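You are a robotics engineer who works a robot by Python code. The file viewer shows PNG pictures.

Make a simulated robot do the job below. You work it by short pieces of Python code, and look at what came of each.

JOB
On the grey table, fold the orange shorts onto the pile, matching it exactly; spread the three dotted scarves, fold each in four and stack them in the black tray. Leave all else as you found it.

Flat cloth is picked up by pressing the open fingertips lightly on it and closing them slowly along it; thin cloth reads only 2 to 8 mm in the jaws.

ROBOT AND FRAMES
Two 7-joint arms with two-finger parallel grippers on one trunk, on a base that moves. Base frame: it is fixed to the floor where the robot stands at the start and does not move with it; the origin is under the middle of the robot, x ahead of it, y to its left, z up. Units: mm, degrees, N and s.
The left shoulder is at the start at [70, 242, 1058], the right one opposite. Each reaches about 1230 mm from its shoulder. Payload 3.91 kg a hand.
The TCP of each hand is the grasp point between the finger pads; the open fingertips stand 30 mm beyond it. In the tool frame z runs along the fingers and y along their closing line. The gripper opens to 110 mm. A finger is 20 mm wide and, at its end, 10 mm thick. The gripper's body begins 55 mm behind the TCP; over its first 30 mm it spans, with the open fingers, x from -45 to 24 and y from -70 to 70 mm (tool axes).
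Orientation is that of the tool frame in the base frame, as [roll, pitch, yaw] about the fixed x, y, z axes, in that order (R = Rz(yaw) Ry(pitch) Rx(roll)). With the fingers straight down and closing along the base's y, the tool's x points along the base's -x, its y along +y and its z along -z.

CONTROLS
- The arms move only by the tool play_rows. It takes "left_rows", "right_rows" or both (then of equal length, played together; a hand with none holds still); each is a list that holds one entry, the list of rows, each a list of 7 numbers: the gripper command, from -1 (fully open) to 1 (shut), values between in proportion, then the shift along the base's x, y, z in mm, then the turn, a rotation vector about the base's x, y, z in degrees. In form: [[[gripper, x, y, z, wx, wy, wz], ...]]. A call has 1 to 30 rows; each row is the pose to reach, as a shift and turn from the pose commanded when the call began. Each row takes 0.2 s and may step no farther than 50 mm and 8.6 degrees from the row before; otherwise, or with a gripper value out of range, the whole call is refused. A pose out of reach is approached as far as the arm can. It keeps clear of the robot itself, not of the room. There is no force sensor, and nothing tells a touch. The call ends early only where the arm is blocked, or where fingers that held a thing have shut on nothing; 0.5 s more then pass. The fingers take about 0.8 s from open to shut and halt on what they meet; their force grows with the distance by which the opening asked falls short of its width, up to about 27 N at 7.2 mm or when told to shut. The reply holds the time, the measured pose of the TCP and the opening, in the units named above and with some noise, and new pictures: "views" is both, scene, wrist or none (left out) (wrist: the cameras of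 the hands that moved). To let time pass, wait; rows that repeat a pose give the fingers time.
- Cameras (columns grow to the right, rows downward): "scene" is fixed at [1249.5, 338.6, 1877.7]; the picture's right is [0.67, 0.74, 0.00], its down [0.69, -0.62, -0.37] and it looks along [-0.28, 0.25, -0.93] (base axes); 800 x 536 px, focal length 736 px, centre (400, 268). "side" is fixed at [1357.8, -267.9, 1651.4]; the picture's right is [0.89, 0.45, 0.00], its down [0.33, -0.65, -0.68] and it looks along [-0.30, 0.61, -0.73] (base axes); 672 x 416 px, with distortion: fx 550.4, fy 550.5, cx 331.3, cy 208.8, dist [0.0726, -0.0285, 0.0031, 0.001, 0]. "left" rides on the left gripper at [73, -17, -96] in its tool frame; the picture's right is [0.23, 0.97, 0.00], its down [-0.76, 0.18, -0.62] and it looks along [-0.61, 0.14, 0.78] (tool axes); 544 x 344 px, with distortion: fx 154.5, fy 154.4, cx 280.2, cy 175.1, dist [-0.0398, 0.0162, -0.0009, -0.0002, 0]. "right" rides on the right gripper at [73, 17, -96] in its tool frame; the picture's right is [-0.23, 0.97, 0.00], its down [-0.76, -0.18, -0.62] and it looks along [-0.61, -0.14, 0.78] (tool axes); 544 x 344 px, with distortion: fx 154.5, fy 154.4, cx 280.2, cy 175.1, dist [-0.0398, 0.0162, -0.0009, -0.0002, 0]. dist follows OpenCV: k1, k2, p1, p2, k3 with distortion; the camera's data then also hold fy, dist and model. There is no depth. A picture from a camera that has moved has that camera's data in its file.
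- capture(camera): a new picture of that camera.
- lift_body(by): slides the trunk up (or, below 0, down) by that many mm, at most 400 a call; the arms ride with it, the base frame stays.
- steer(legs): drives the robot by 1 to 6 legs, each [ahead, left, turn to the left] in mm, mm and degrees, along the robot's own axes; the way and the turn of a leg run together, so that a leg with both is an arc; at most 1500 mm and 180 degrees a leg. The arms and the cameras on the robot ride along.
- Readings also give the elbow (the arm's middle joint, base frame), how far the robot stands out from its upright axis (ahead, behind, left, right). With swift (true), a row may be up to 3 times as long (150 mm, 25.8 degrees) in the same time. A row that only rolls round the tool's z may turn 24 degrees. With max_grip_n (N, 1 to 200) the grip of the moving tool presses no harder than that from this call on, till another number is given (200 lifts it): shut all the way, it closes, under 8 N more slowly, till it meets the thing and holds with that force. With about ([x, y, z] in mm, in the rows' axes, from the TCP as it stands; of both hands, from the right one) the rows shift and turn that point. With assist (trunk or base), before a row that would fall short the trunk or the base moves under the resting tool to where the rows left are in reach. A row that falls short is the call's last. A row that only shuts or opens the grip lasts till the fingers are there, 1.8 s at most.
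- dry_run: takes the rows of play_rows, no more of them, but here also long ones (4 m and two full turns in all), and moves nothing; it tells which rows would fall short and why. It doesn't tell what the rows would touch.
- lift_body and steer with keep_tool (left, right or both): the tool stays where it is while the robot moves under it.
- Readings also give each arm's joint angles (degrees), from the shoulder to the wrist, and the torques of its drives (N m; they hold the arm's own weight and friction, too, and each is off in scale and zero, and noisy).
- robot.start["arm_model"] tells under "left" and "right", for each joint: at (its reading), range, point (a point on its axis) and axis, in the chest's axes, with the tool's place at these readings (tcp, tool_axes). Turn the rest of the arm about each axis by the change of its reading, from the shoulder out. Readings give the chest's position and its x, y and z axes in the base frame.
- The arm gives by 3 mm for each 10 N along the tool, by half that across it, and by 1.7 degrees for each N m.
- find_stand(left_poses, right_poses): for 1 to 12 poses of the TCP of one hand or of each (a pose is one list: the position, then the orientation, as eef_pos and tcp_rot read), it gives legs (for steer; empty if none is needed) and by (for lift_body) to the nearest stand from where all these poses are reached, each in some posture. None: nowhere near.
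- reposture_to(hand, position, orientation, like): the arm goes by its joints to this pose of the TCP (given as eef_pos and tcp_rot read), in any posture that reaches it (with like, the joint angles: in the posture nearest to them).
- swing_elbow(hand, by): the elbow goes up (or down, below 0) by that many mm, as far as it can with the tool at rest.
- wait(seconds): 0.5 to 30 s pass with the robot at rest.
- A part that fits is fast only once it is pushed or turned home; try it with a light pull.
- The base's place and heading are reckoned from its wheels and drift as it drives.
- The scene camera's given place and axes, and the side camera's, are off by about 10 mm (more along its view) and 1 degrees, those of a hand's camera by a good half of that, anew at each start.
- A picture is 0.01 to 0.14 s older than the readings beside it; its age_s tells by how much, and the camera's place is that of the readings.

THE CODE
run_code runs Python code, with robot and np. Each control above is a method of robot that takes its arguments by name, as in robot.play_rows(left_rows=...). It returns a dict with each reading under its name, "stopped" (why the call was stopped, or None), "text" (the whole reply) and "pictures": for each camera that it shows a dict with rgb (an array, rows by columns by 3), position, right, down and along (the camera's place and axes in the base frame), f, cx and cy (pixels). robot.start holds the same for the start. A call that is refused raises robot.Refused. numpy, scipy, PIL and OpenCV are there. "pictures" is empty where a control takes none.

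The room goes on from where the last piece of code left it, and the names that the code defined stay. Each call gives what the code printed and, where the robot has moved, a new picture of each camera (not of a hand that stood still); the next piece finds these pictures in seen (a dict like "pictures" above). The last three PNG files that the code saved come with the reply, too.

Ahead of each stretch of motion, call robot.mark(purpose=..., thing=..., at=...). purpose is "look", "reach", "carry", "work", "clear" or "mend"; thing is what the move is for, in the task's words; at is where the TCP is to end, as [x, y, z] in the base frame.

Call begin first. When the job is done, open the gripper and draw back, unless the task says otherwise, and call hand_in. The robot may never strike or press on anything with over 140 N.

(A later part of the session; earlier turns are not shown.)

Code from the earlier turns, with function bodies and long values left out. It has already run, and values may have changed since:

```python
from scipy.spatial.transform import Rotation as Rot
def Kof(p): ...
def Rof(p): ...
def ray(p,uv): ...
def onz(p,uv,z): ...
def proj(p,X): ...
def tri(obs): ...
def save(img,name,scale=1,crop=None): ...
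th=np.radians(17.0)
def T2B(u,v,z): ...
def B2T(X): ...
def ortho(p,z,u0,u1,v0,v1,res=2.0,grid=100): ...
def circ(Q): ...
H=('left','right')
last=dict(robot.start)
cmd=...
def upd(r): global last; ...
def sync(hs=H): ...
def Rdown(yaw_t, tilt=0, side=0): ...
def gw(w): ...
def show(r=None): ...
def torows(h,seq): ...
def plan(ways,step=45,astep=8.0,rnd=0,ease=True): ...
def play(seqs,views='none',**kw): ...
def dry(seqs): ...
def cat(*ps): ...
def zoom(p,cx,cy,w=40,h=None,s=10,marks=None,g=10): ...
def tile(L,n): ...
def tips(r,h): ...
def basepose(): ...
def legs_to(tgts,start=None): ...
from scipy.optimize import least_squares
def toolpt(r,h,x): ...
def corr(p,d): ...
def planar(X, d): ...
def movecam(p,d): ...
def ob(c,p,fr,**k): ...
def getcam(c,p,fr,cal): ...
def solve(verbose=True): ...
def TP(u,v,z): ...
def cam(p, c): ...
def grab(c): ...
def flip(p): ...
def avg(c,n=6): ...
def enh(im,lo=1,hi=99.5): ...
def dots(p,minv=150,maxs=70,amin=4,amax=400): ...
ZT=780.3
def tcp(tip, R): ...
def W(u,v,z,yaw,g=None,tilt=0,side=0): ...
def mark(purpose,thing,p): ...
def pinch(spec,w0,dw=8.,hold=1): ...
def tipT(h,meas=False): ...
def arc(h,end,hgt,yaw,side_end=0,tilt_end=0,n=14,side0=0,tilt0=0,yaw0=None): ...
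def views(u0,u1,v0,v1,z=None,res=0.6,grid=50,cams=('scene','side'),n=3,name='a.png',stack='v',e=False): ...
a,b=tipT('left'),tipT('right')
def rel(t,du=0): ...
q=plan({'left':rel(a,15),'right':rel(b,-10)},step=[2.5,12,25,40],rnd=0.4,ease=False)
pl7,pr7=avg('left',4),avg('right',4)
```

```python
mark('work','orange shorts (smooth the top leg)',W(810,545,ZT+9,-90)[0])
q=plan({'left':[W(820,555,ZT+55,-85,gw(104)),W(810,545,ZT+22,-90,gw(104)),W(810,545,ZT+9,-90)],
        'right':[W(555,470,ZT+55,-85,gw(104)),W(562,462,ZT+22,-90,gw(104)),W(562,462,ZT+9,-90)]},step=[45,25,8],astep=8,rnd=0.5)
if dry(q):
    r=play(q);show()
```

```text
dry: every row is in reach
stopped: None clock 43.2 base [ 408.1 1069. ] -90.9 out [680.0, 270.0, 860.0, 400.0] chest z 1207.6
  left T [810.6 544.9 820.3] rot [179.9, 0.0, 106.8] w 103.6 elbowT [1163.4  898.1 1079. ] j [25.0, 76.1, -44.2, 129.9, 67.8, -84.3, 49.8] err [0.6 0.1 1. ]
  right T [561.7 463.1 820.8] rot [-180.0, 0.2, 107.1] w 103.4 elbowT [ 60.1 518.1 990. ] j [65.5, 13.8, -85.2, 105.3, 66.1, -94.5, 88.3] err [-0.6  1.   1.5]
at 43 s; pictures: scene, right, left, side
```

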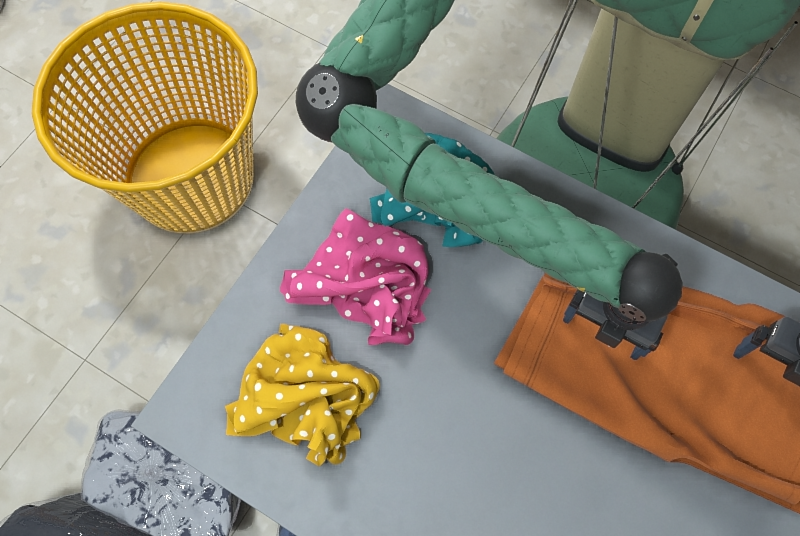

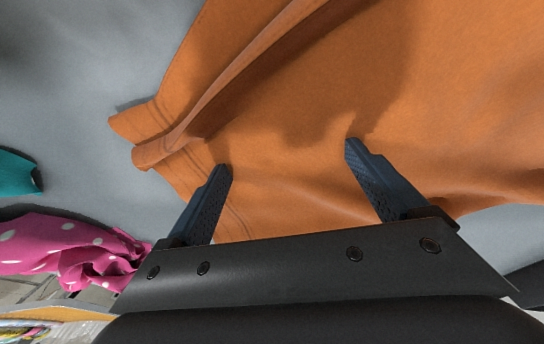

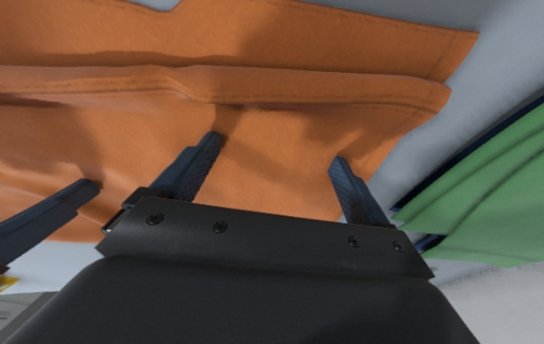

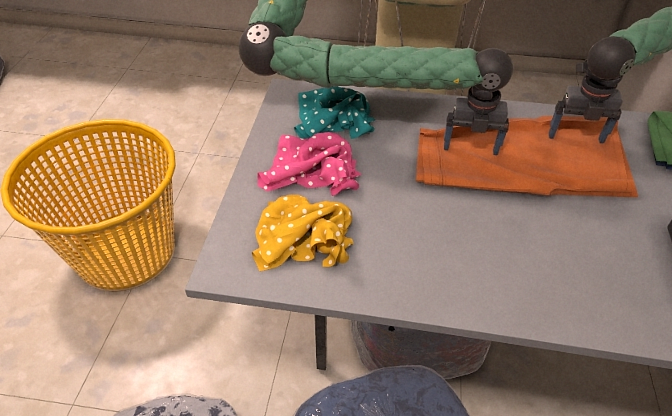

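```python
q=plan({'left':[W(810,565,ZT+9,-90)],'right':[W(562,480,ZT+9,-90)]},step=6)
r=play(q);show()
views(400,1000,280,700,z=790,res=0.6)
```

```text
stopped: None clock 44.6 base [ 408.1 1069. ] -90.9 out [670.0, 270.0, 860.0, 400.0] chest z 1207.6
  left T [811.1 564.8 819.4] rot [179.9, 0.0, 106.8] w 103.6 elbowT [1168.8  909.  1094. ] j [23.4, 78.2, -44.3, 132.0, 67.5, -82.5, 51.0] err [1.1 0.2 0.1]
  right T [561.9 481.8 821.4] rot [-180.0, 0.2, 107.1] w 103.4 elbowT [ 58.8 520.6 984.9] j [64.9, 13.9, -85.4, 107.3, 65.6, -95.2, 90.2] err [-0.6  1.7  2.1]
at 45 s; pictures: scene, right, left, side, a.png
```

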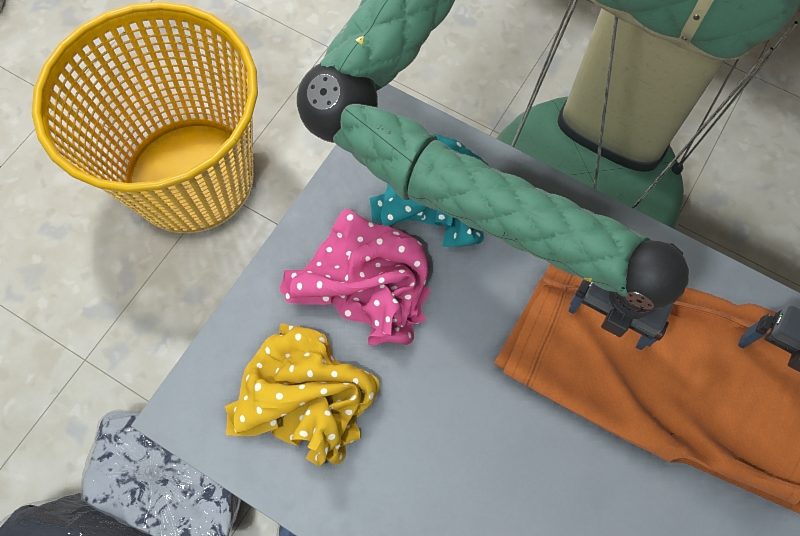

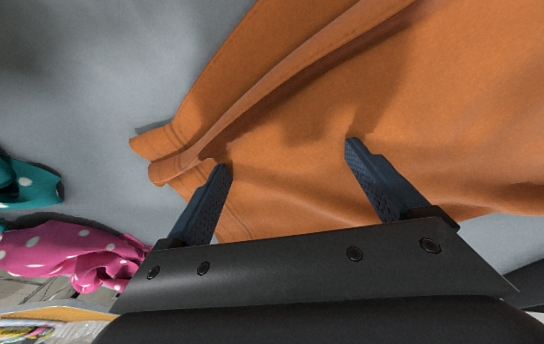

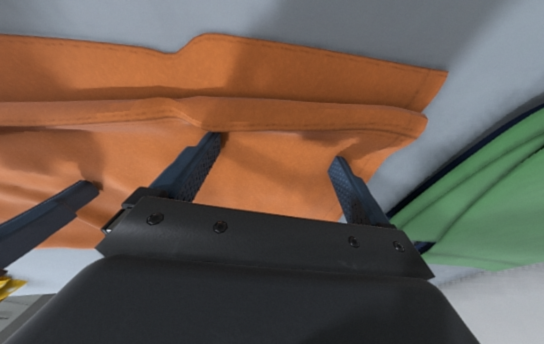

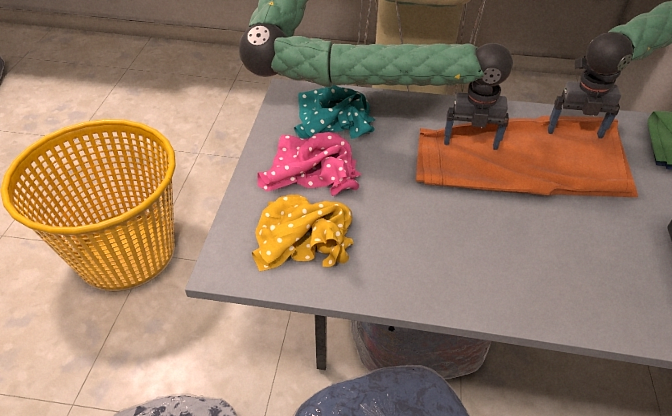

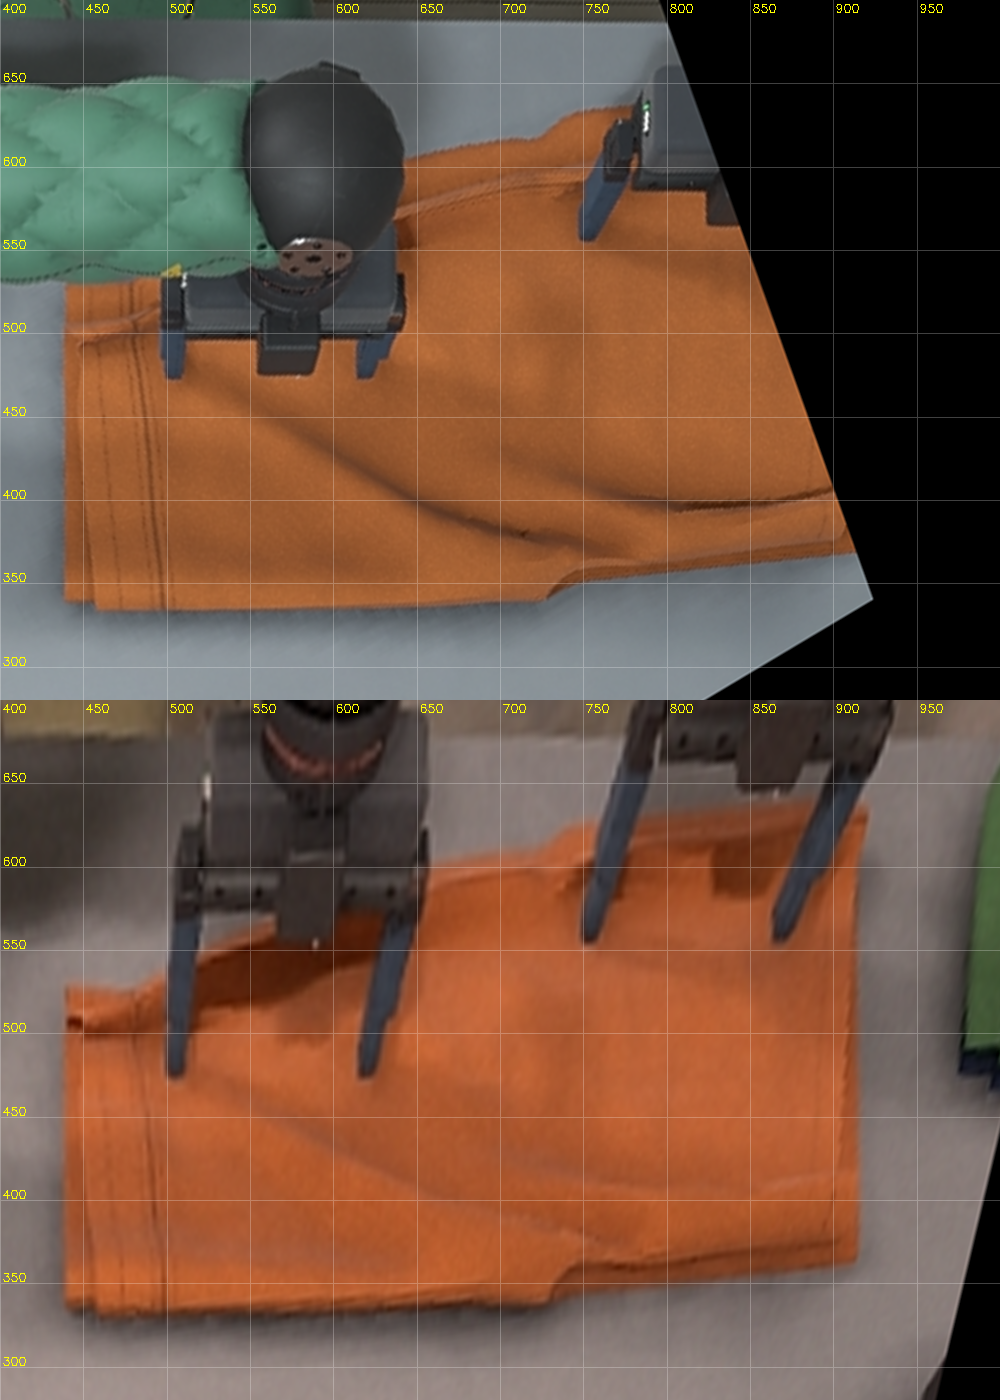

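```python
q=plan({'left':[W(810,568,ZT+6,-90),W(810,587,ZT+6,-90)],'right':[W(562,483,ZT+5.3,-90),W(562,501,ZT+5.3,-90)]},step=[3,6])
r=play(q);show()
views(400,1000,280,700,z=790,res=0.75,cams=('scene',))
```

```text
stopped: None clock 46.1 base [ 408.1 1069. ] -90.9 out [660.0, 270.0, 870.0, 400.0] chest z 1207.6
  left T [810.6 587.1 816.9] rot [179.9, 0.1, 106.8] w 103.6 elbowT [1173.3  920.2 1110. ] j [21.6, 80.4, -44.8, 134.2, 66.8, -80.3, 52.4] err [0.5 0.2 0.6]
  right T [561.5 502.  817.2] rot [-180.0, 0.2, 107.1] w 103.4 elbowT [ 57.7 524.  978. ] j [64.1, 14.0, -85.9, 109.3, 64.8, -95.6, 92.0] err [-0.8  0.8  1.6]
at 46 s; pictures: scene, right, left, side, a.png
```

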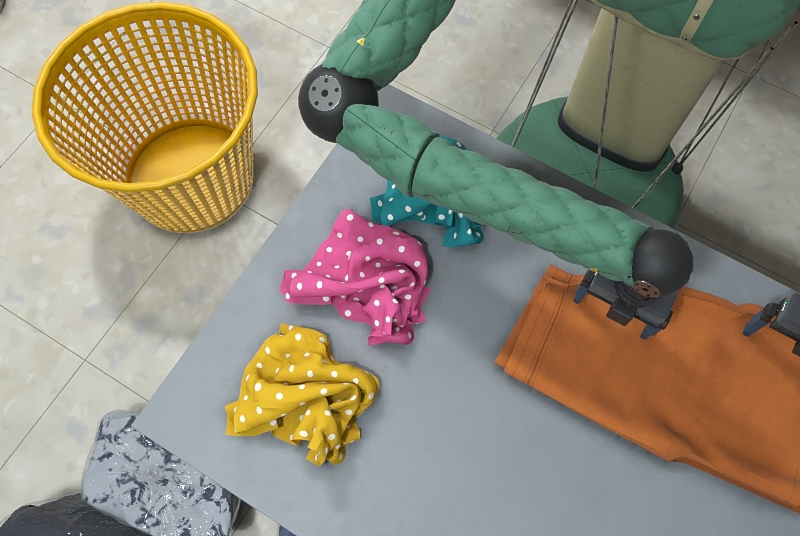

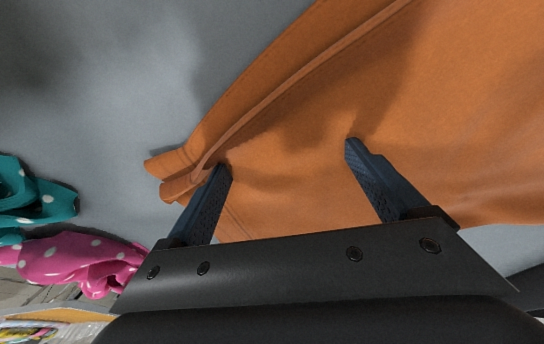

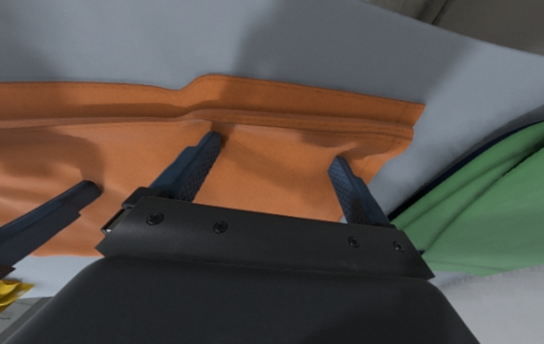

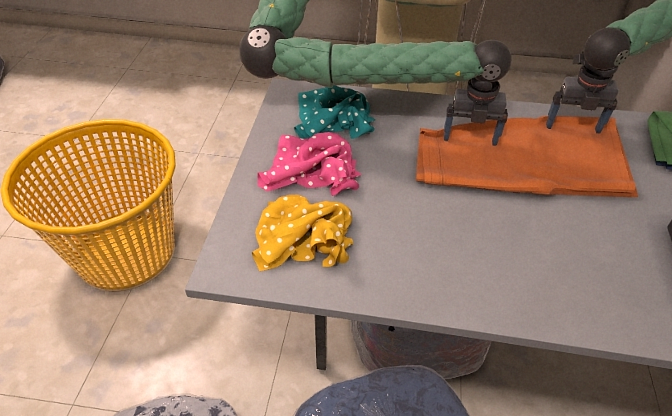

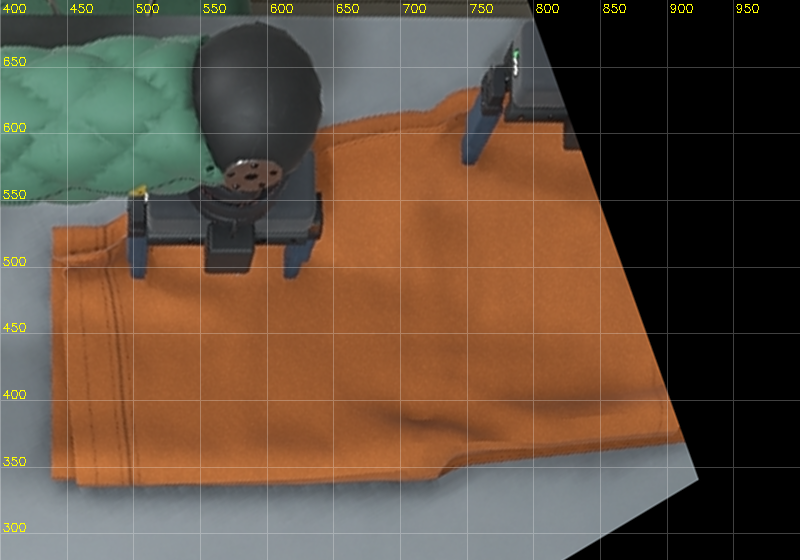

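```python
q=plan({'left':[W(810,599,ZT+6,-90),W(810,602,ZT+20,-90),W(800,590,ZT+55,-90)],'right':[W(562,513,ZT+5.3,-90),W(562,516,ZT+20,-90),W(570,530,ZT+55,-90)]},step=[6,12,30],ease=False)
r=play(q);show()
views(400,1000,280,700,z=790,res=0.6)
```

```text
stopped: None clock 47.6 base [ 408.1 1069. ] -90.9 out [650.0, 270.0, 870.0, 400.0] chest z 1206.7
  left T [801.6 589.6 866.2] rot [179.9, 0.0, 106.8] w 103.6 elbowT [1175.9  918.3 1123. ] j [24.7, 81.4, -42.1, 137.2, 71.5, -84.3, 53.7] err [1.7 0.1 0.9]
  right T [569.5 531.4 867.2] rot [-180.0, 0.2, 107.1] w 103.4 elbowT [ 70.3 513.9 995. ] j [66.2, 12.7, -84.2, 113.7, 68.1, -99.2, 96.8] err [-0.9  1.2  1.9]
at 48 s; pictures: scene, right, left, side, a.png
```

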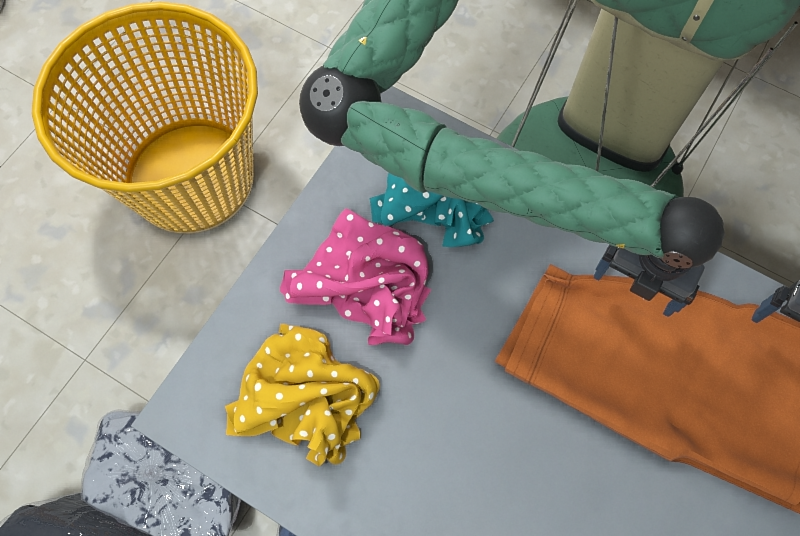

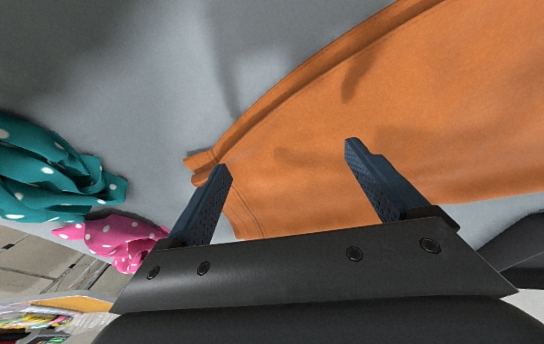

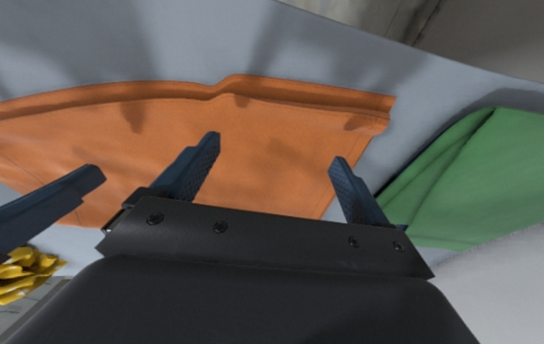

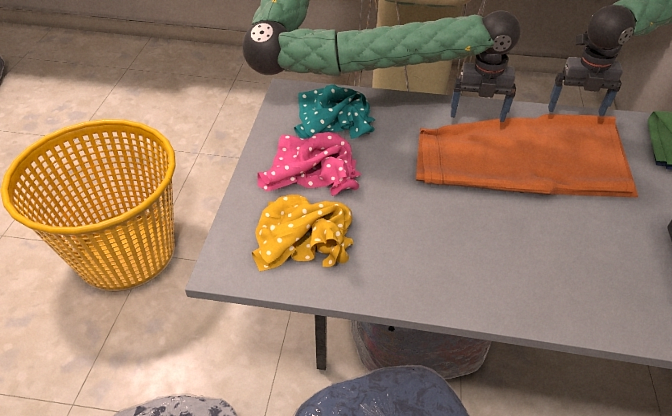

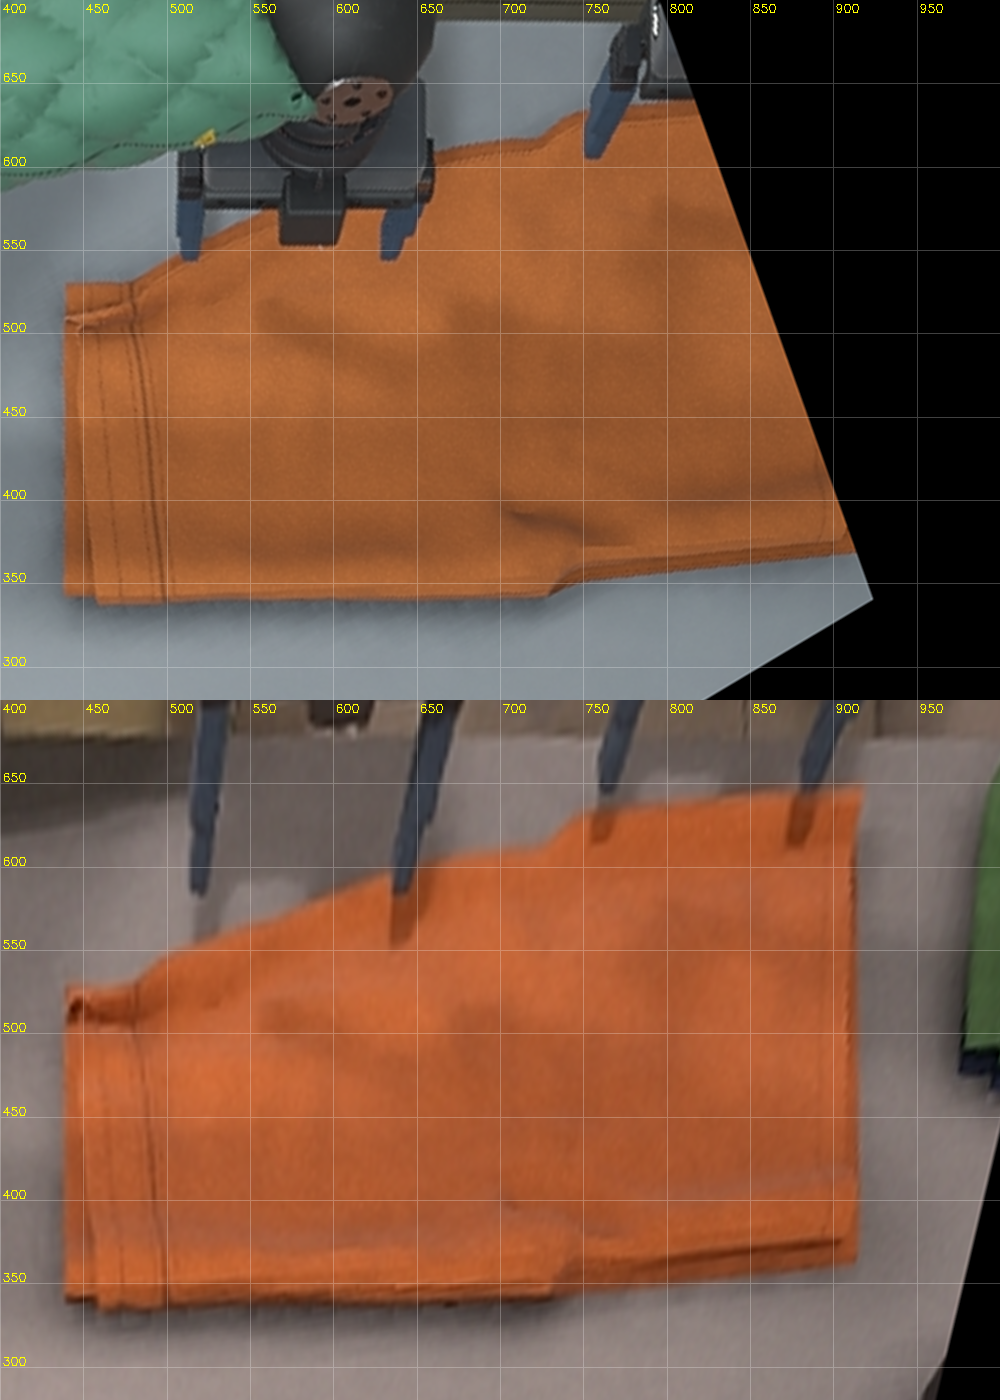

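```python
AM=robot.start['arm_model']
def fk(h,j):
    m=AM[h];Rm=np.eye(3);t=np.zeros(3);pts=[];axs=[]
    for i in range(7):
        p=Rm@np.array(m['point'][i])+t;a=Rm@np.array(m['axis'][i]);a=a/np.linalg.norm(a);pts.append(p);axs.append(a)
        Ri=Rot.from_rotvec(a*np.radians(j[i]-m['at'][i])).as_matrix()
        Rm=Ri@Rm;t=Ri@(t-p)+p
    return Rm@np.array(m['tcp'])+t,Rm@np.array(m['tool_axes']).T,np.array(pts),np.array(axs)
def chest_of(b,z=1207.):
    Rz=Rot.from_euler('z',b[2]+np.degrees(th),degrees=True).as_matrix()
    return T2B(b[0],b[1],z)+Rz@np.array([8.5,1,0]),Rz@np.array(robot.start['chest axes']).T
def ik(h,p,R,b,z=1207.,j0=None,elbow=None,wel=0.02):
    c,C=chest_of(b,z);pt=C.T@(p-c);Rt=C.T@R.as_matrix();rg=np.array(AM[h]['range'])
    j0=np.array(last[h+'_joint angles'] if j0 is None else j0,float);j0=np.clip(j0,rg[:,0]+1,rg[:,1]-1)
    def f(j):
        t,Rm,P,_=fk(h,j);r=list(t-pt)+list(Rot.from_matrix(Rm@Rt.T).as_rotvec()*300)+list((j-j0)*0.005)
        if elbow is not None: r.append(wel*((C@P[3]+c)[2]-elbow))
        return r
    s_=least_squares(f,j0,bounds=(rg[:,0],rg[:,1]));t,Rm,P,_=fk(h,s_.x)
    return s_.x,np.linalg.norm(s_.fun[:6]),B2T(C@P[3]+c)
for h in H:
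    t,Rm,P,_=fk(h,last[h+'_joint angles']);c,C=np.array(last['chest position']),np.array(last['chest axes']).T
    print(c+C@t-last[h+'_eef_pos'],B2T(c+C@P[3]),chest_of(basepose())[0]-c)
poses={'left':[W(717,366,ZT+4,-90),W(1250,400,ZT+300,0),W(1250,640,ZT+40,0,side=-50)],'right':[W(717,597,ZT+4,-90),W(1019,400,ZT+300,0),W(1019,640,ZT+40,0,side=-50)]}
for b in [(470,1075,-55),(520,1080,-60),(560,1080,-65),(650,1150,-75)]:
    print(b)
    for h in H:
        j=None
        for p,R,_ in poses[h]:
            for el in (1000,1150):
                j,e,E=ik(h,p,R,b,j0=j,elbow=el);print('  ',h,el,j.round(0),round(e,1),E.round(0))
```

```text
[-4.1  4.8  6. ] [1177.7  918.2 1122.1] [-0.4 -0.8  0.3]
[-3.7  6.3  5.4] [ 72.  513.4 995.6] [-0.4 -0.8  0.3]
(470, 1075, -55)
   left 1000 [ 67.   7. -82.  85.  67. -92.  41.] 0.0 [1020.  765.  999.]
   left 1150 [  85.    6. -106.   85.   86.  -73.   46.] 0.0 [1033.  726. 1149.]
   left 1000 [  76.   22.  -46.   61.   57. -115.   80.] 0.1 [1143.  850. 1108.]
   left 1150 [  81.   26.  -59.   61.   69. -109.   84.] 0.0 [1164.  869. 1149.]
   left 1000 [ 30.  64. -42. 105.  71. -37.  84.] 0.0 [1186. 1303. 1000.]
   left 1150 [ 75.  71. -99. 105.  73. -19.  97.] 0.0 [1233. 1273. 1147.]
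   right 1000 [ 61.  40. -84. 127.  65. -92. 120.] 0.0 [ 266.  379. 1000.]
   right 1150 [  84.   38. -110.  127.   72.  -74.  127.] 0.0 [ 313.  339. 1149.]
   right 1000 [  76.   10.  -58.   77.   68. -115.    3.] 0.1 [ 560.  409. 1101.]
   right 1150 [  82.   13.  -67.   77.   77. -108.    5.] 0.0 [ 542.  391. 1150.]
   right 1000 [  75.   -2. -103.   96.   38. -115.   41.] 0.1 [ 652.  483. 1062.]
   right 1150 [  85.   -5. -113.   96.   50. -107.   50.] 0.0 [ 683.  489. 1150.]
(520, 1080, -60)
   left 1000 [ 67.   9. -83.  88.  67. -92.  47.] 0.0 [1056.  734.  999.]
   left 1150 [  85.    8. -106.   88.   85.  -73.   51.] 0.0 [1066.  694. 1149.]
   left 1000 [  75.   31.  -49.   71.   65. -115.   90.] 0.1 [1215.  859. 1104.]
   left 1150 [  81.   34.  -62.   71.   75. -109.   92.] 0.0 [1234.  877. 1150.]
   left 1000 [ 15.  67. -29. 113.  62. -37.  94.] 0.0 [1235. 1307. 1000.]
   left 1150 [ 67.  77. -93. 113.  56. -21. 113.] 0.0 [1285. 1273. 1145.]
   right 1000 [ 61.  40. -85. 128.  64. -92. 116.] 0.0 [ 255.  405. 1000.]
   right 1150 [  84.   38. -110.  128.   71.  -74.  124.] 0.0 [ 301.  360. 1149.]
   right 1000 [  77.    9.  -59.   80.   70. -115.    3.] 0.1 [ 560.  412. 1101.]
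   right 1150 [  82.   12.  -68.   80.   79. -108.    5.] 0.0 [ 542.  396. 1150.]
   right 1000 [  76.   -3. -105.  100.   38. -115.   42.] 0.1 [ 658.  479. 1068.]
   right 1150 [  85.   -6. -113.  100.   49. -108.   50.] 0.0 [ 688.  483. 1150.]
(560, 1080, -65)
   left 1000 [ 67.  12. -83.  91.  67. -92.  52.] 0.0 [1087.  703.  999.]
   left 1150 [  85.   11. -106.   91.   85.  -74.   56.] 0.0 [1094.  662. 1149.]
   left 1000 [  73.   38.  -50.   79.   70. -115.   97.] 0.1 [1271.  859. 1101.]
   left 1150 [  80.   42.  -63.   79.   78. -108.   99.] 0.0 [1289.  876. 1150.]
   left 1000 [ -3.  68. -12. 119.  56. -38. 100.] 0.0 [1271. 1307. 1000.]
   left 1150 [ 45.  83. -71. 119.  45. -23. 124.] 0.0 [1324. 1269. 1143.]
   right 1000 [ 62.  40. -86. 129.  64. -92. 114.] 0.0 [ 246.  428. 1000.]
   right 1150 [  84.   37. -111.  129.   70.  -75.  121.] 0.0 [ 290.  380. 1149.]
   right 1000 [  77.    7.  -60.   82.   71. -115.    2.] 0.1 [ 561.  418. 1100.]
   right 1150 [  82.   10.  -69.   82.   79. -108.    4.] 0.0 [ 542.  403. 1150.]
   right 1000 [  76.   -5. -106.  103.   37. -115.   42.] 0.1 [ 659.  478. 1069.]
   right 1150 [  85.   -8. -114.  103.   48. -108.   50.] 0.0 [ 690.  481. 1150.]
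(650, 1150, -75)
   left 1000 [ 66.  12. -80.  84.  67. -92.  54.] 0.0 [1102.  686.  999.]
   left 1150 [  85.   11. -105.   84.   87.  -73.   59.] 0.0 [1106.  646. 1149.]
   left 1000 [  72.   43.  -49.   83.   72. -115.  106.] 0.1 [1342.  849. 1100.]
   left 1150 [  79.   47.  -62.   83.   80. -108.  108.] 0.0 [1361.  864. 1150.]
   left 1000 [-15.  68.  -3. 125.  40. -41. 119.] 0.0 [1379. 1291. 1000.]
   left 1150 [ 17.  85. -46. 125.  25. -31. 147.] 0.0 [1431. 1238. 1144.]
   right 1000 [ 61.  41. -83. 125.  65. -92.  97.] 0.0 [ 217.  567. 1000.]
   right 1150 [  84.   39. -109.  125.   73.  -74.  104.] 0.0 [ 245.  514. 1149.]
   right 1000 [  77.    3.  -59.   77.   69. -115.   -9.] 0.1 [ 572.  507. 1101.]
   right 1150 [  82.    6.  -68.   77.   77. -108.   -7.] 0.0 [ 551.  494. 1150.]
   right 1000 [  68.    0. -101.  108.   23. -115.   27.] 0.0 [ 595.  546. 1000.]
   right 1150 [  85.   -5. -115.  108.   41. -104.   44.] 0.0 [ 650.  527. 1149.]
at 48 s; pictures: none, as the robot has not moved
```

```python
mark('reach','orange shorts at the cross-fold line',W(717,378,ZT+3,-90)[0])
q=plan({'left':[W(745,440,ZT+55,-90,gw(95)),W(717,378,ZT+35,-90,gw(92)),W(717,378,ZT+12,-90),W(717,378,ZT+2.5,-90)],
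        'right':[W(625,575,ZT+55,-90,gw(95)),W(717,589,ZT+35,-90,gw(92)),W(717,589,ZT+12,-90),W(717,589,ZT+1.5,-90)]},step=[42,35,15,5],rnd=0.4)
if dry(q):
    r=play(q);show()
```

```text
dry: every row is in reach
stopped: None clock 50.3 base [ 408.1 1069. ] -90.9 out [750.0, 270.0, 760.0, 310.0] chest z 1207.8
  left T [718.1 377.7 815.2] rot [-180.0, -0.3, 106.9] w 90.8 elbowT [1055.5  747.   956. ] j [39.8, 52.7, -48.1, 111.8, 63.1, -98.5, 47.0] err [1.1 0.1 2.4]
  right T [717.  590.6 815.2] rot [180.0, 0.4, 107.2] w 90.8 elbowT [220.3 525.6 961. ] j [62.6, -3.2, -89.3, 102.2, 62.6, -97.6, 102.2] err [-0.5  1.5  3.4]
at 50 s; pictures: scene, right, left, side
```

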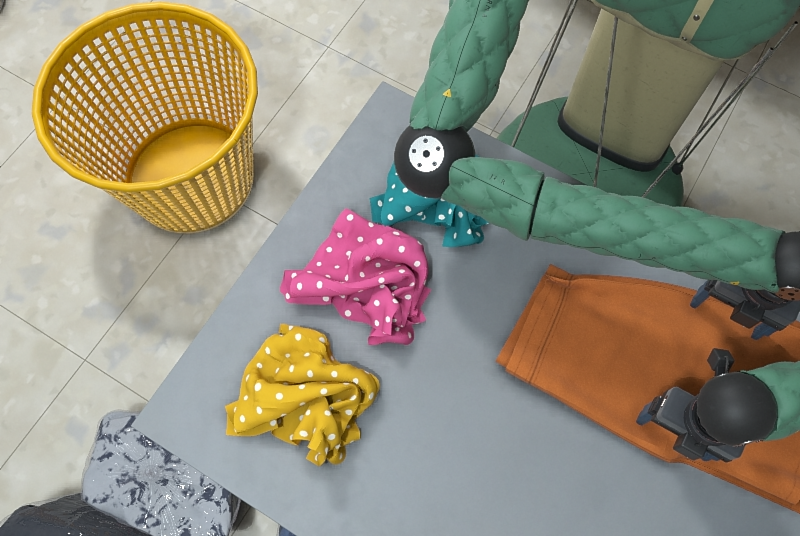

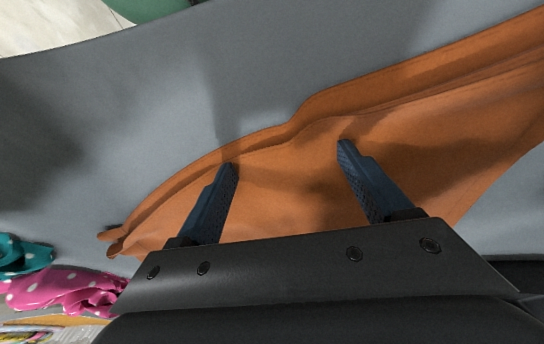

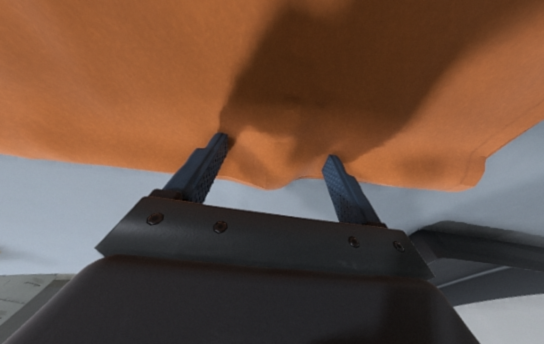

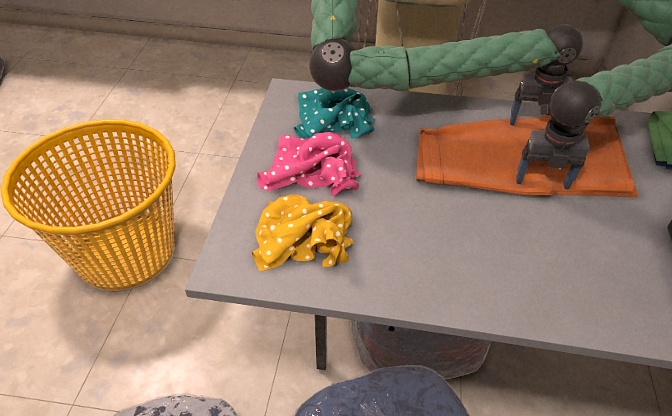

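```python
mark('reach','orange shorts (pinch all layers)',W(717,378,ZT+3,-90)[0])
seqs={h:[(cmd[h]['p']-np.array([0,0,0.8]),cmd[h]['R'],gw(w)) for w in (86,79,72,65,58)] for h in H}
r=play(seqs);show()
views(400,1000,280,700,z=790,res=0.75,cams=('scene','side'))
save(enh(zoom(avg('right',2),290,140,200,110,s=6,g=20)),'b.png')
```

```text
stopped: None clock 52.4 base [ 408.1 1069. ] -90.9 out [750.0, 270.0, 760.0, 310.0] chest z 1207.7
  left T [718.3 377.5 815. ] rot [-179.8, -0.1, 106.8] w 56.8 elbowT [1055.5  747.   955. ] j [39.7, 52.7, -48.0, 111.8, 63.1, -98.2, 46.8] err [ 1.4 -0.1  3. ]
  right T [717.2 590.1 814.9] rot [179.9, 0.0, 106.9] w 56.4 elbowT [220.3 525.6 959. ] j [62.4, -3.1, -89.0, 102.0, 62.8, -97.5, 102.2] err [-0.2  1.1  3.9]
at 52 s; pictures: scene, right, left, side, a.png, b.png
```

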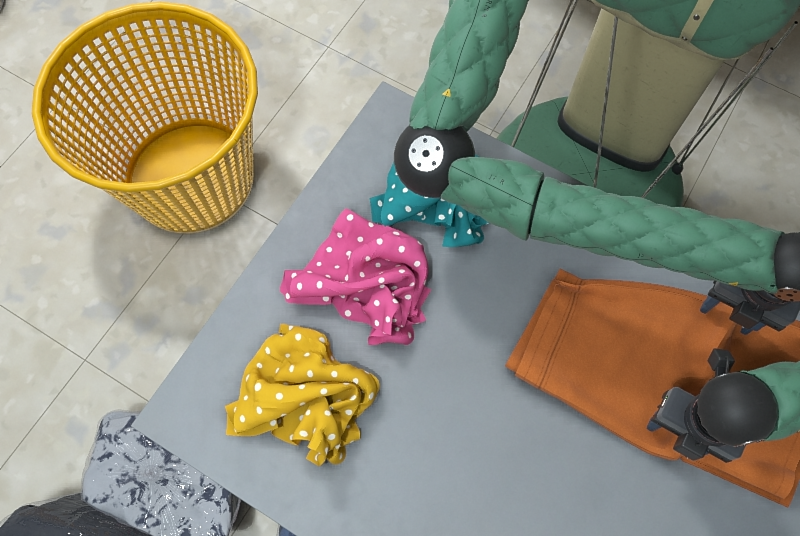

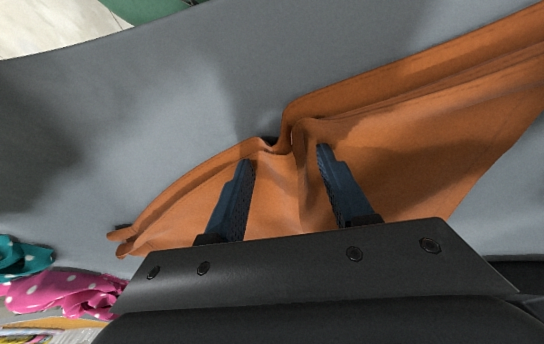

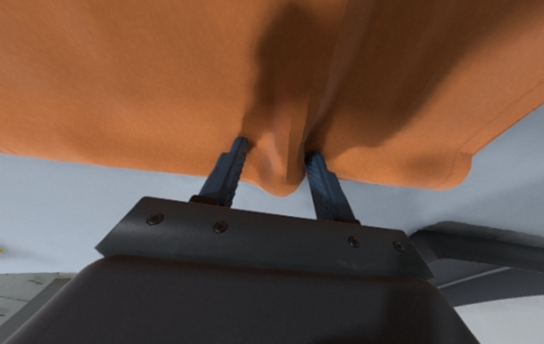

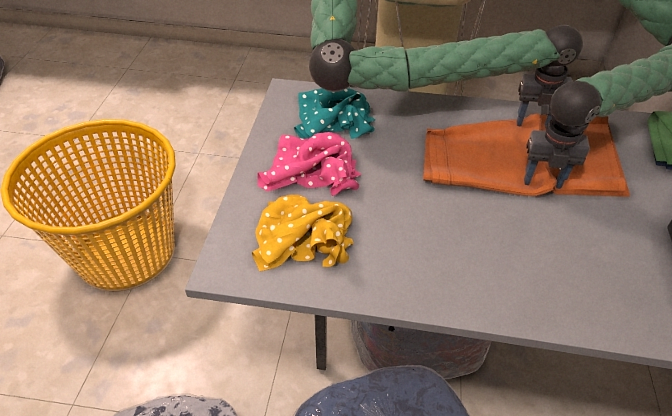

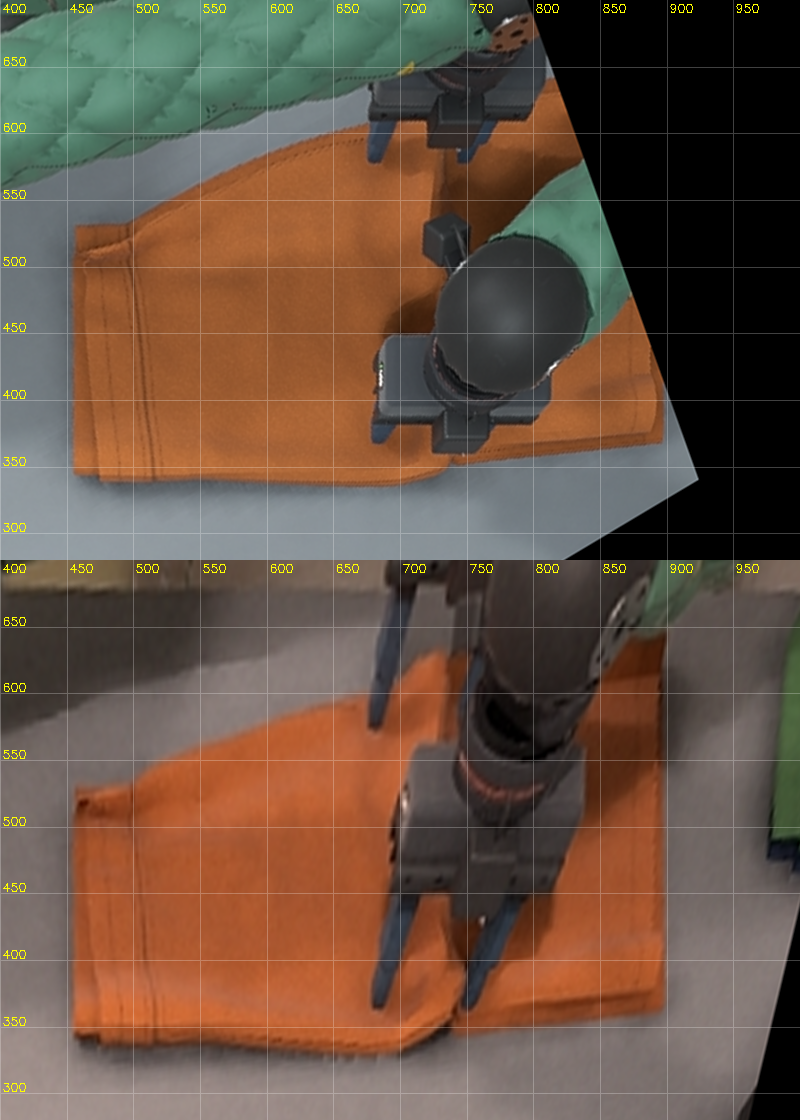

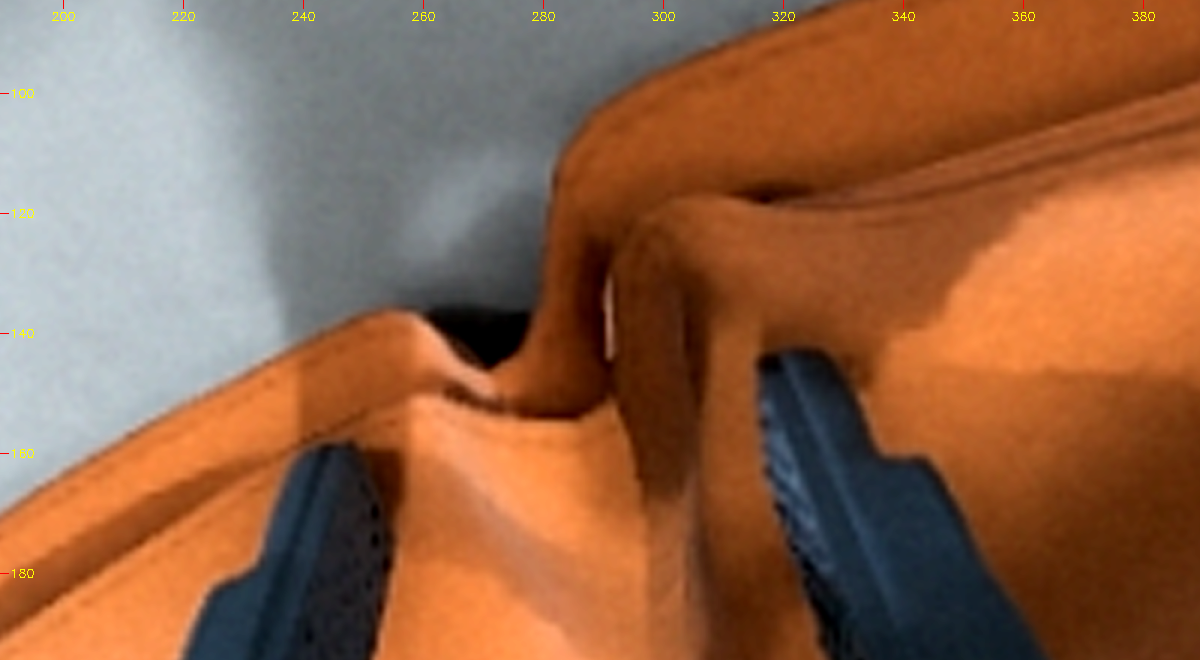

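```python
seqs={h:[(cmd[h]['p'],cmd[h]['R'],g) for g in [gw(w) for w in (50,43,36,29,22,15)]+[1,1]] for h in H}
r=play(seqs);show()
save(np.hstack([enh(zoom(avg('left',2),280,140,140,130,s=5,g=20)),enh(zoom(avg('right',2),285,140,140,130,s=5,g=20))]),'b.png')
views(400,1000,280,700,z=790,res=0.75,cams=('scene',))
```

```text
stopped: None clock 54.8 base [ 408. 1069.] -90.9 out [750.0, 270.0, 760.0, 310.0] chest z 1207.7
  left T [717.5 377.8 815.8] rot [-179.7, 0.0, 107.0] w 8.6 elbowT [1055.5  747.   955. ] j [39.6, 52.7, -47.9, 111.9, 63.2, -98.2, 47.1] err [ 0.5 -0.   3.8]
  right T [717.  590.  816.7] rot [-179.8, 0.4, 107.0] w 11.0 elbowT [221.2 525.3 961. ] j [62.6, -3.3, -89.1, 102.0, 62.7, -97.9, 102.2] err [-0.3  1.   5.7]
at 55 s; pictures: scene, right, left, side, b.png, a.png
```

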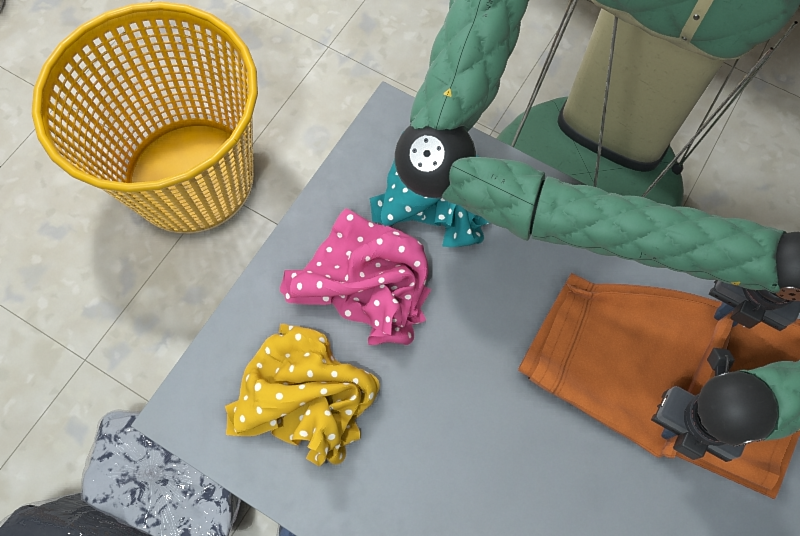

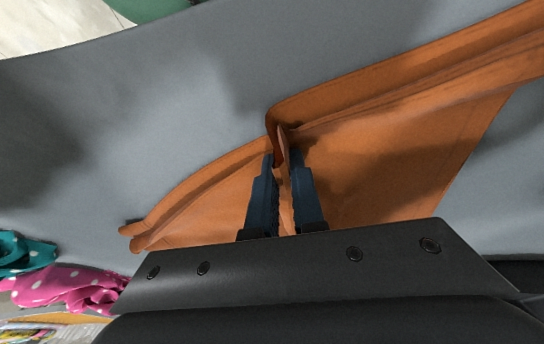

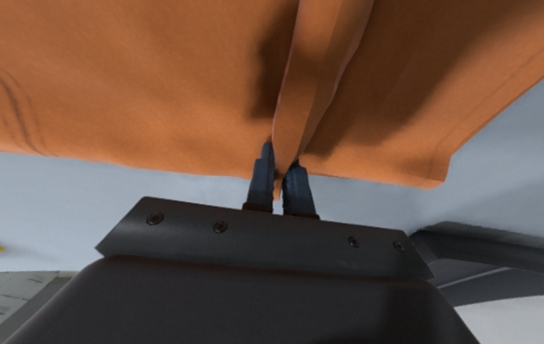

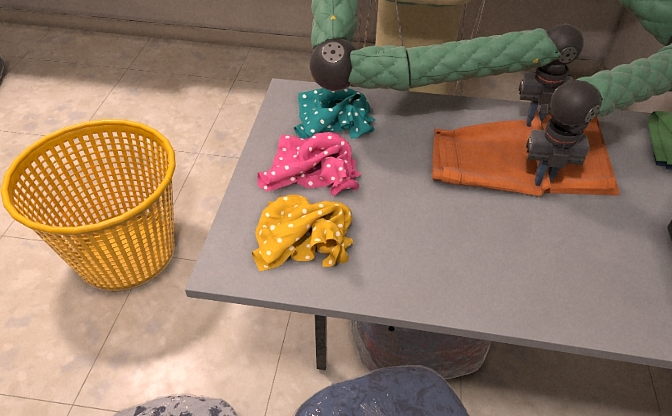

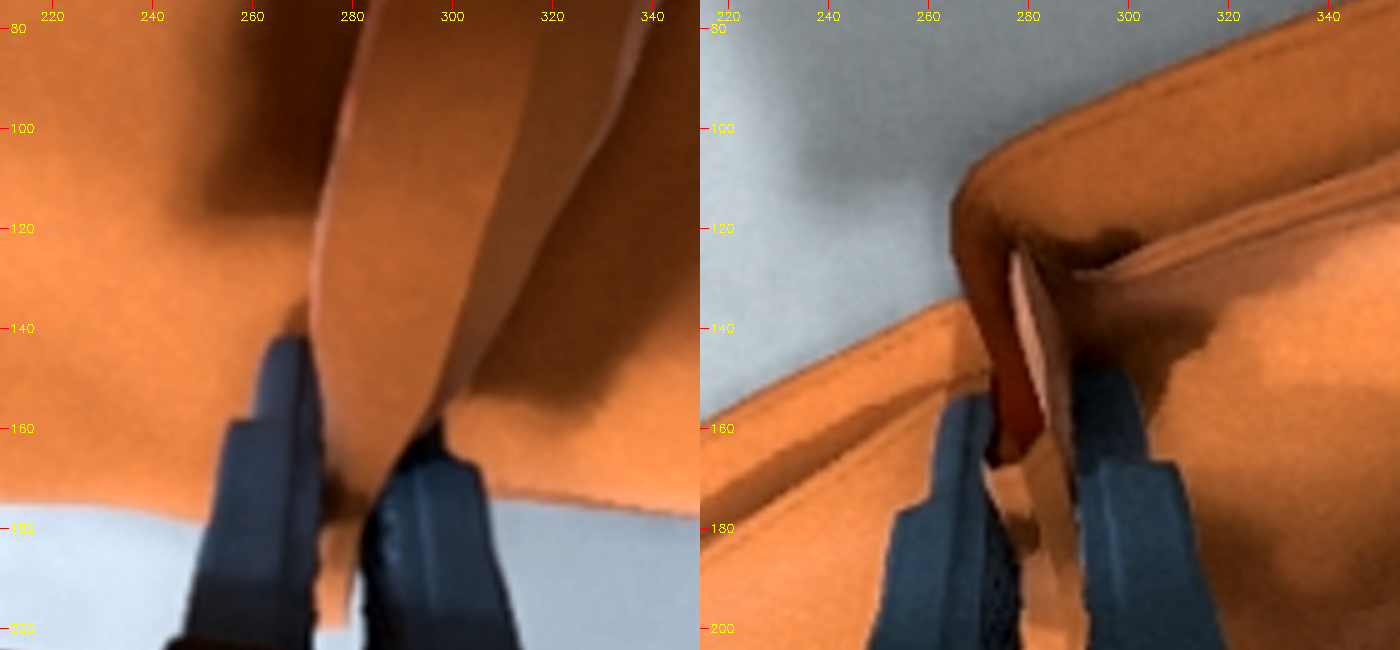

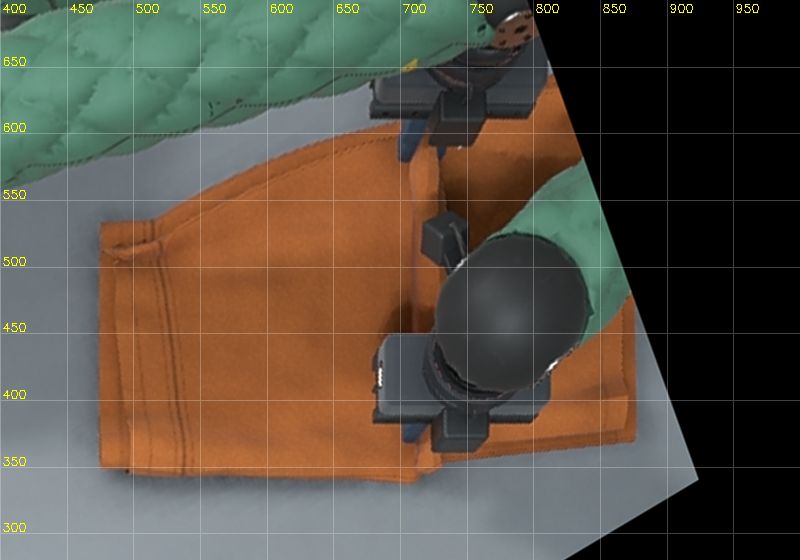

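```python
mark('carry','orange shorts to the pile',W(717,378,ZT+320,-90)[0])
q=plan({'left':[W(717,377,ZT+40,-90),W(717,377,ZT+170,-90)],'right':[W(717,589,ZT+39,-90),W(717,589,ZT+169,-90)]},step=[16,30])
if dry(q):
    r=play(q);show()
    if min(last['left_grip_width'],last['right_grip_width'])>5:
        r=upd(robot.lift_body(by=150));show();sync()
```

```text
dry: every row is in reach
stopped: None clock 57.1 base [ 408.1 1069. ] -90.9 out [750.0, 270.0, 780.0, 310.0] chest z 1207.2
  left T [718.  376.6 980.6] rot [-179.8, -0.1, 107.1] w 8.6 elbowT [1080.9  706.9 1062. ] j [58.9, 57.4, -54.7, 116.3, 78.4, -104.1, 53.3] err [ 1.1 -0.1  0.3]
  right T [717.3 589.8 981.3] rot [-179.8, 0.1, 107.1] w 9.8 elbowT [ 231.7  474.  1121. ] j [80.3, -4.5, -86.0, 106.4, 81.4, -97.3, 109.0] err [0.  0.8 2. ]
stopped: None clock 59.7 base [ 408. 1069.] -90.9 out [750.0, 270.0, 780.0, 310.0] chest z 1356.4
  left T [ 718.9  376.2 1129.7] rot [-179.8, -0.1, 107.1] w 8.6 elbowT [1080.9  706.9 1212. ] j [58.8, 57.5, -54.7, 116.4, 78.4, -104.1, 53.3] err [  2.1  -0.3 149.4]
  right T [ 717.8  589.3 1129.9] rot [-179.8, 0.1, 107.1] w 9.8 elbowT [ 231.7  474.  1270. ] j [80.3, -4.5, -86.1, 106.5, 81.4, -97.2, 109.1] err [  0.6   0.5 150.6]
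at 60 s; pictures: scene, right, left, side
```

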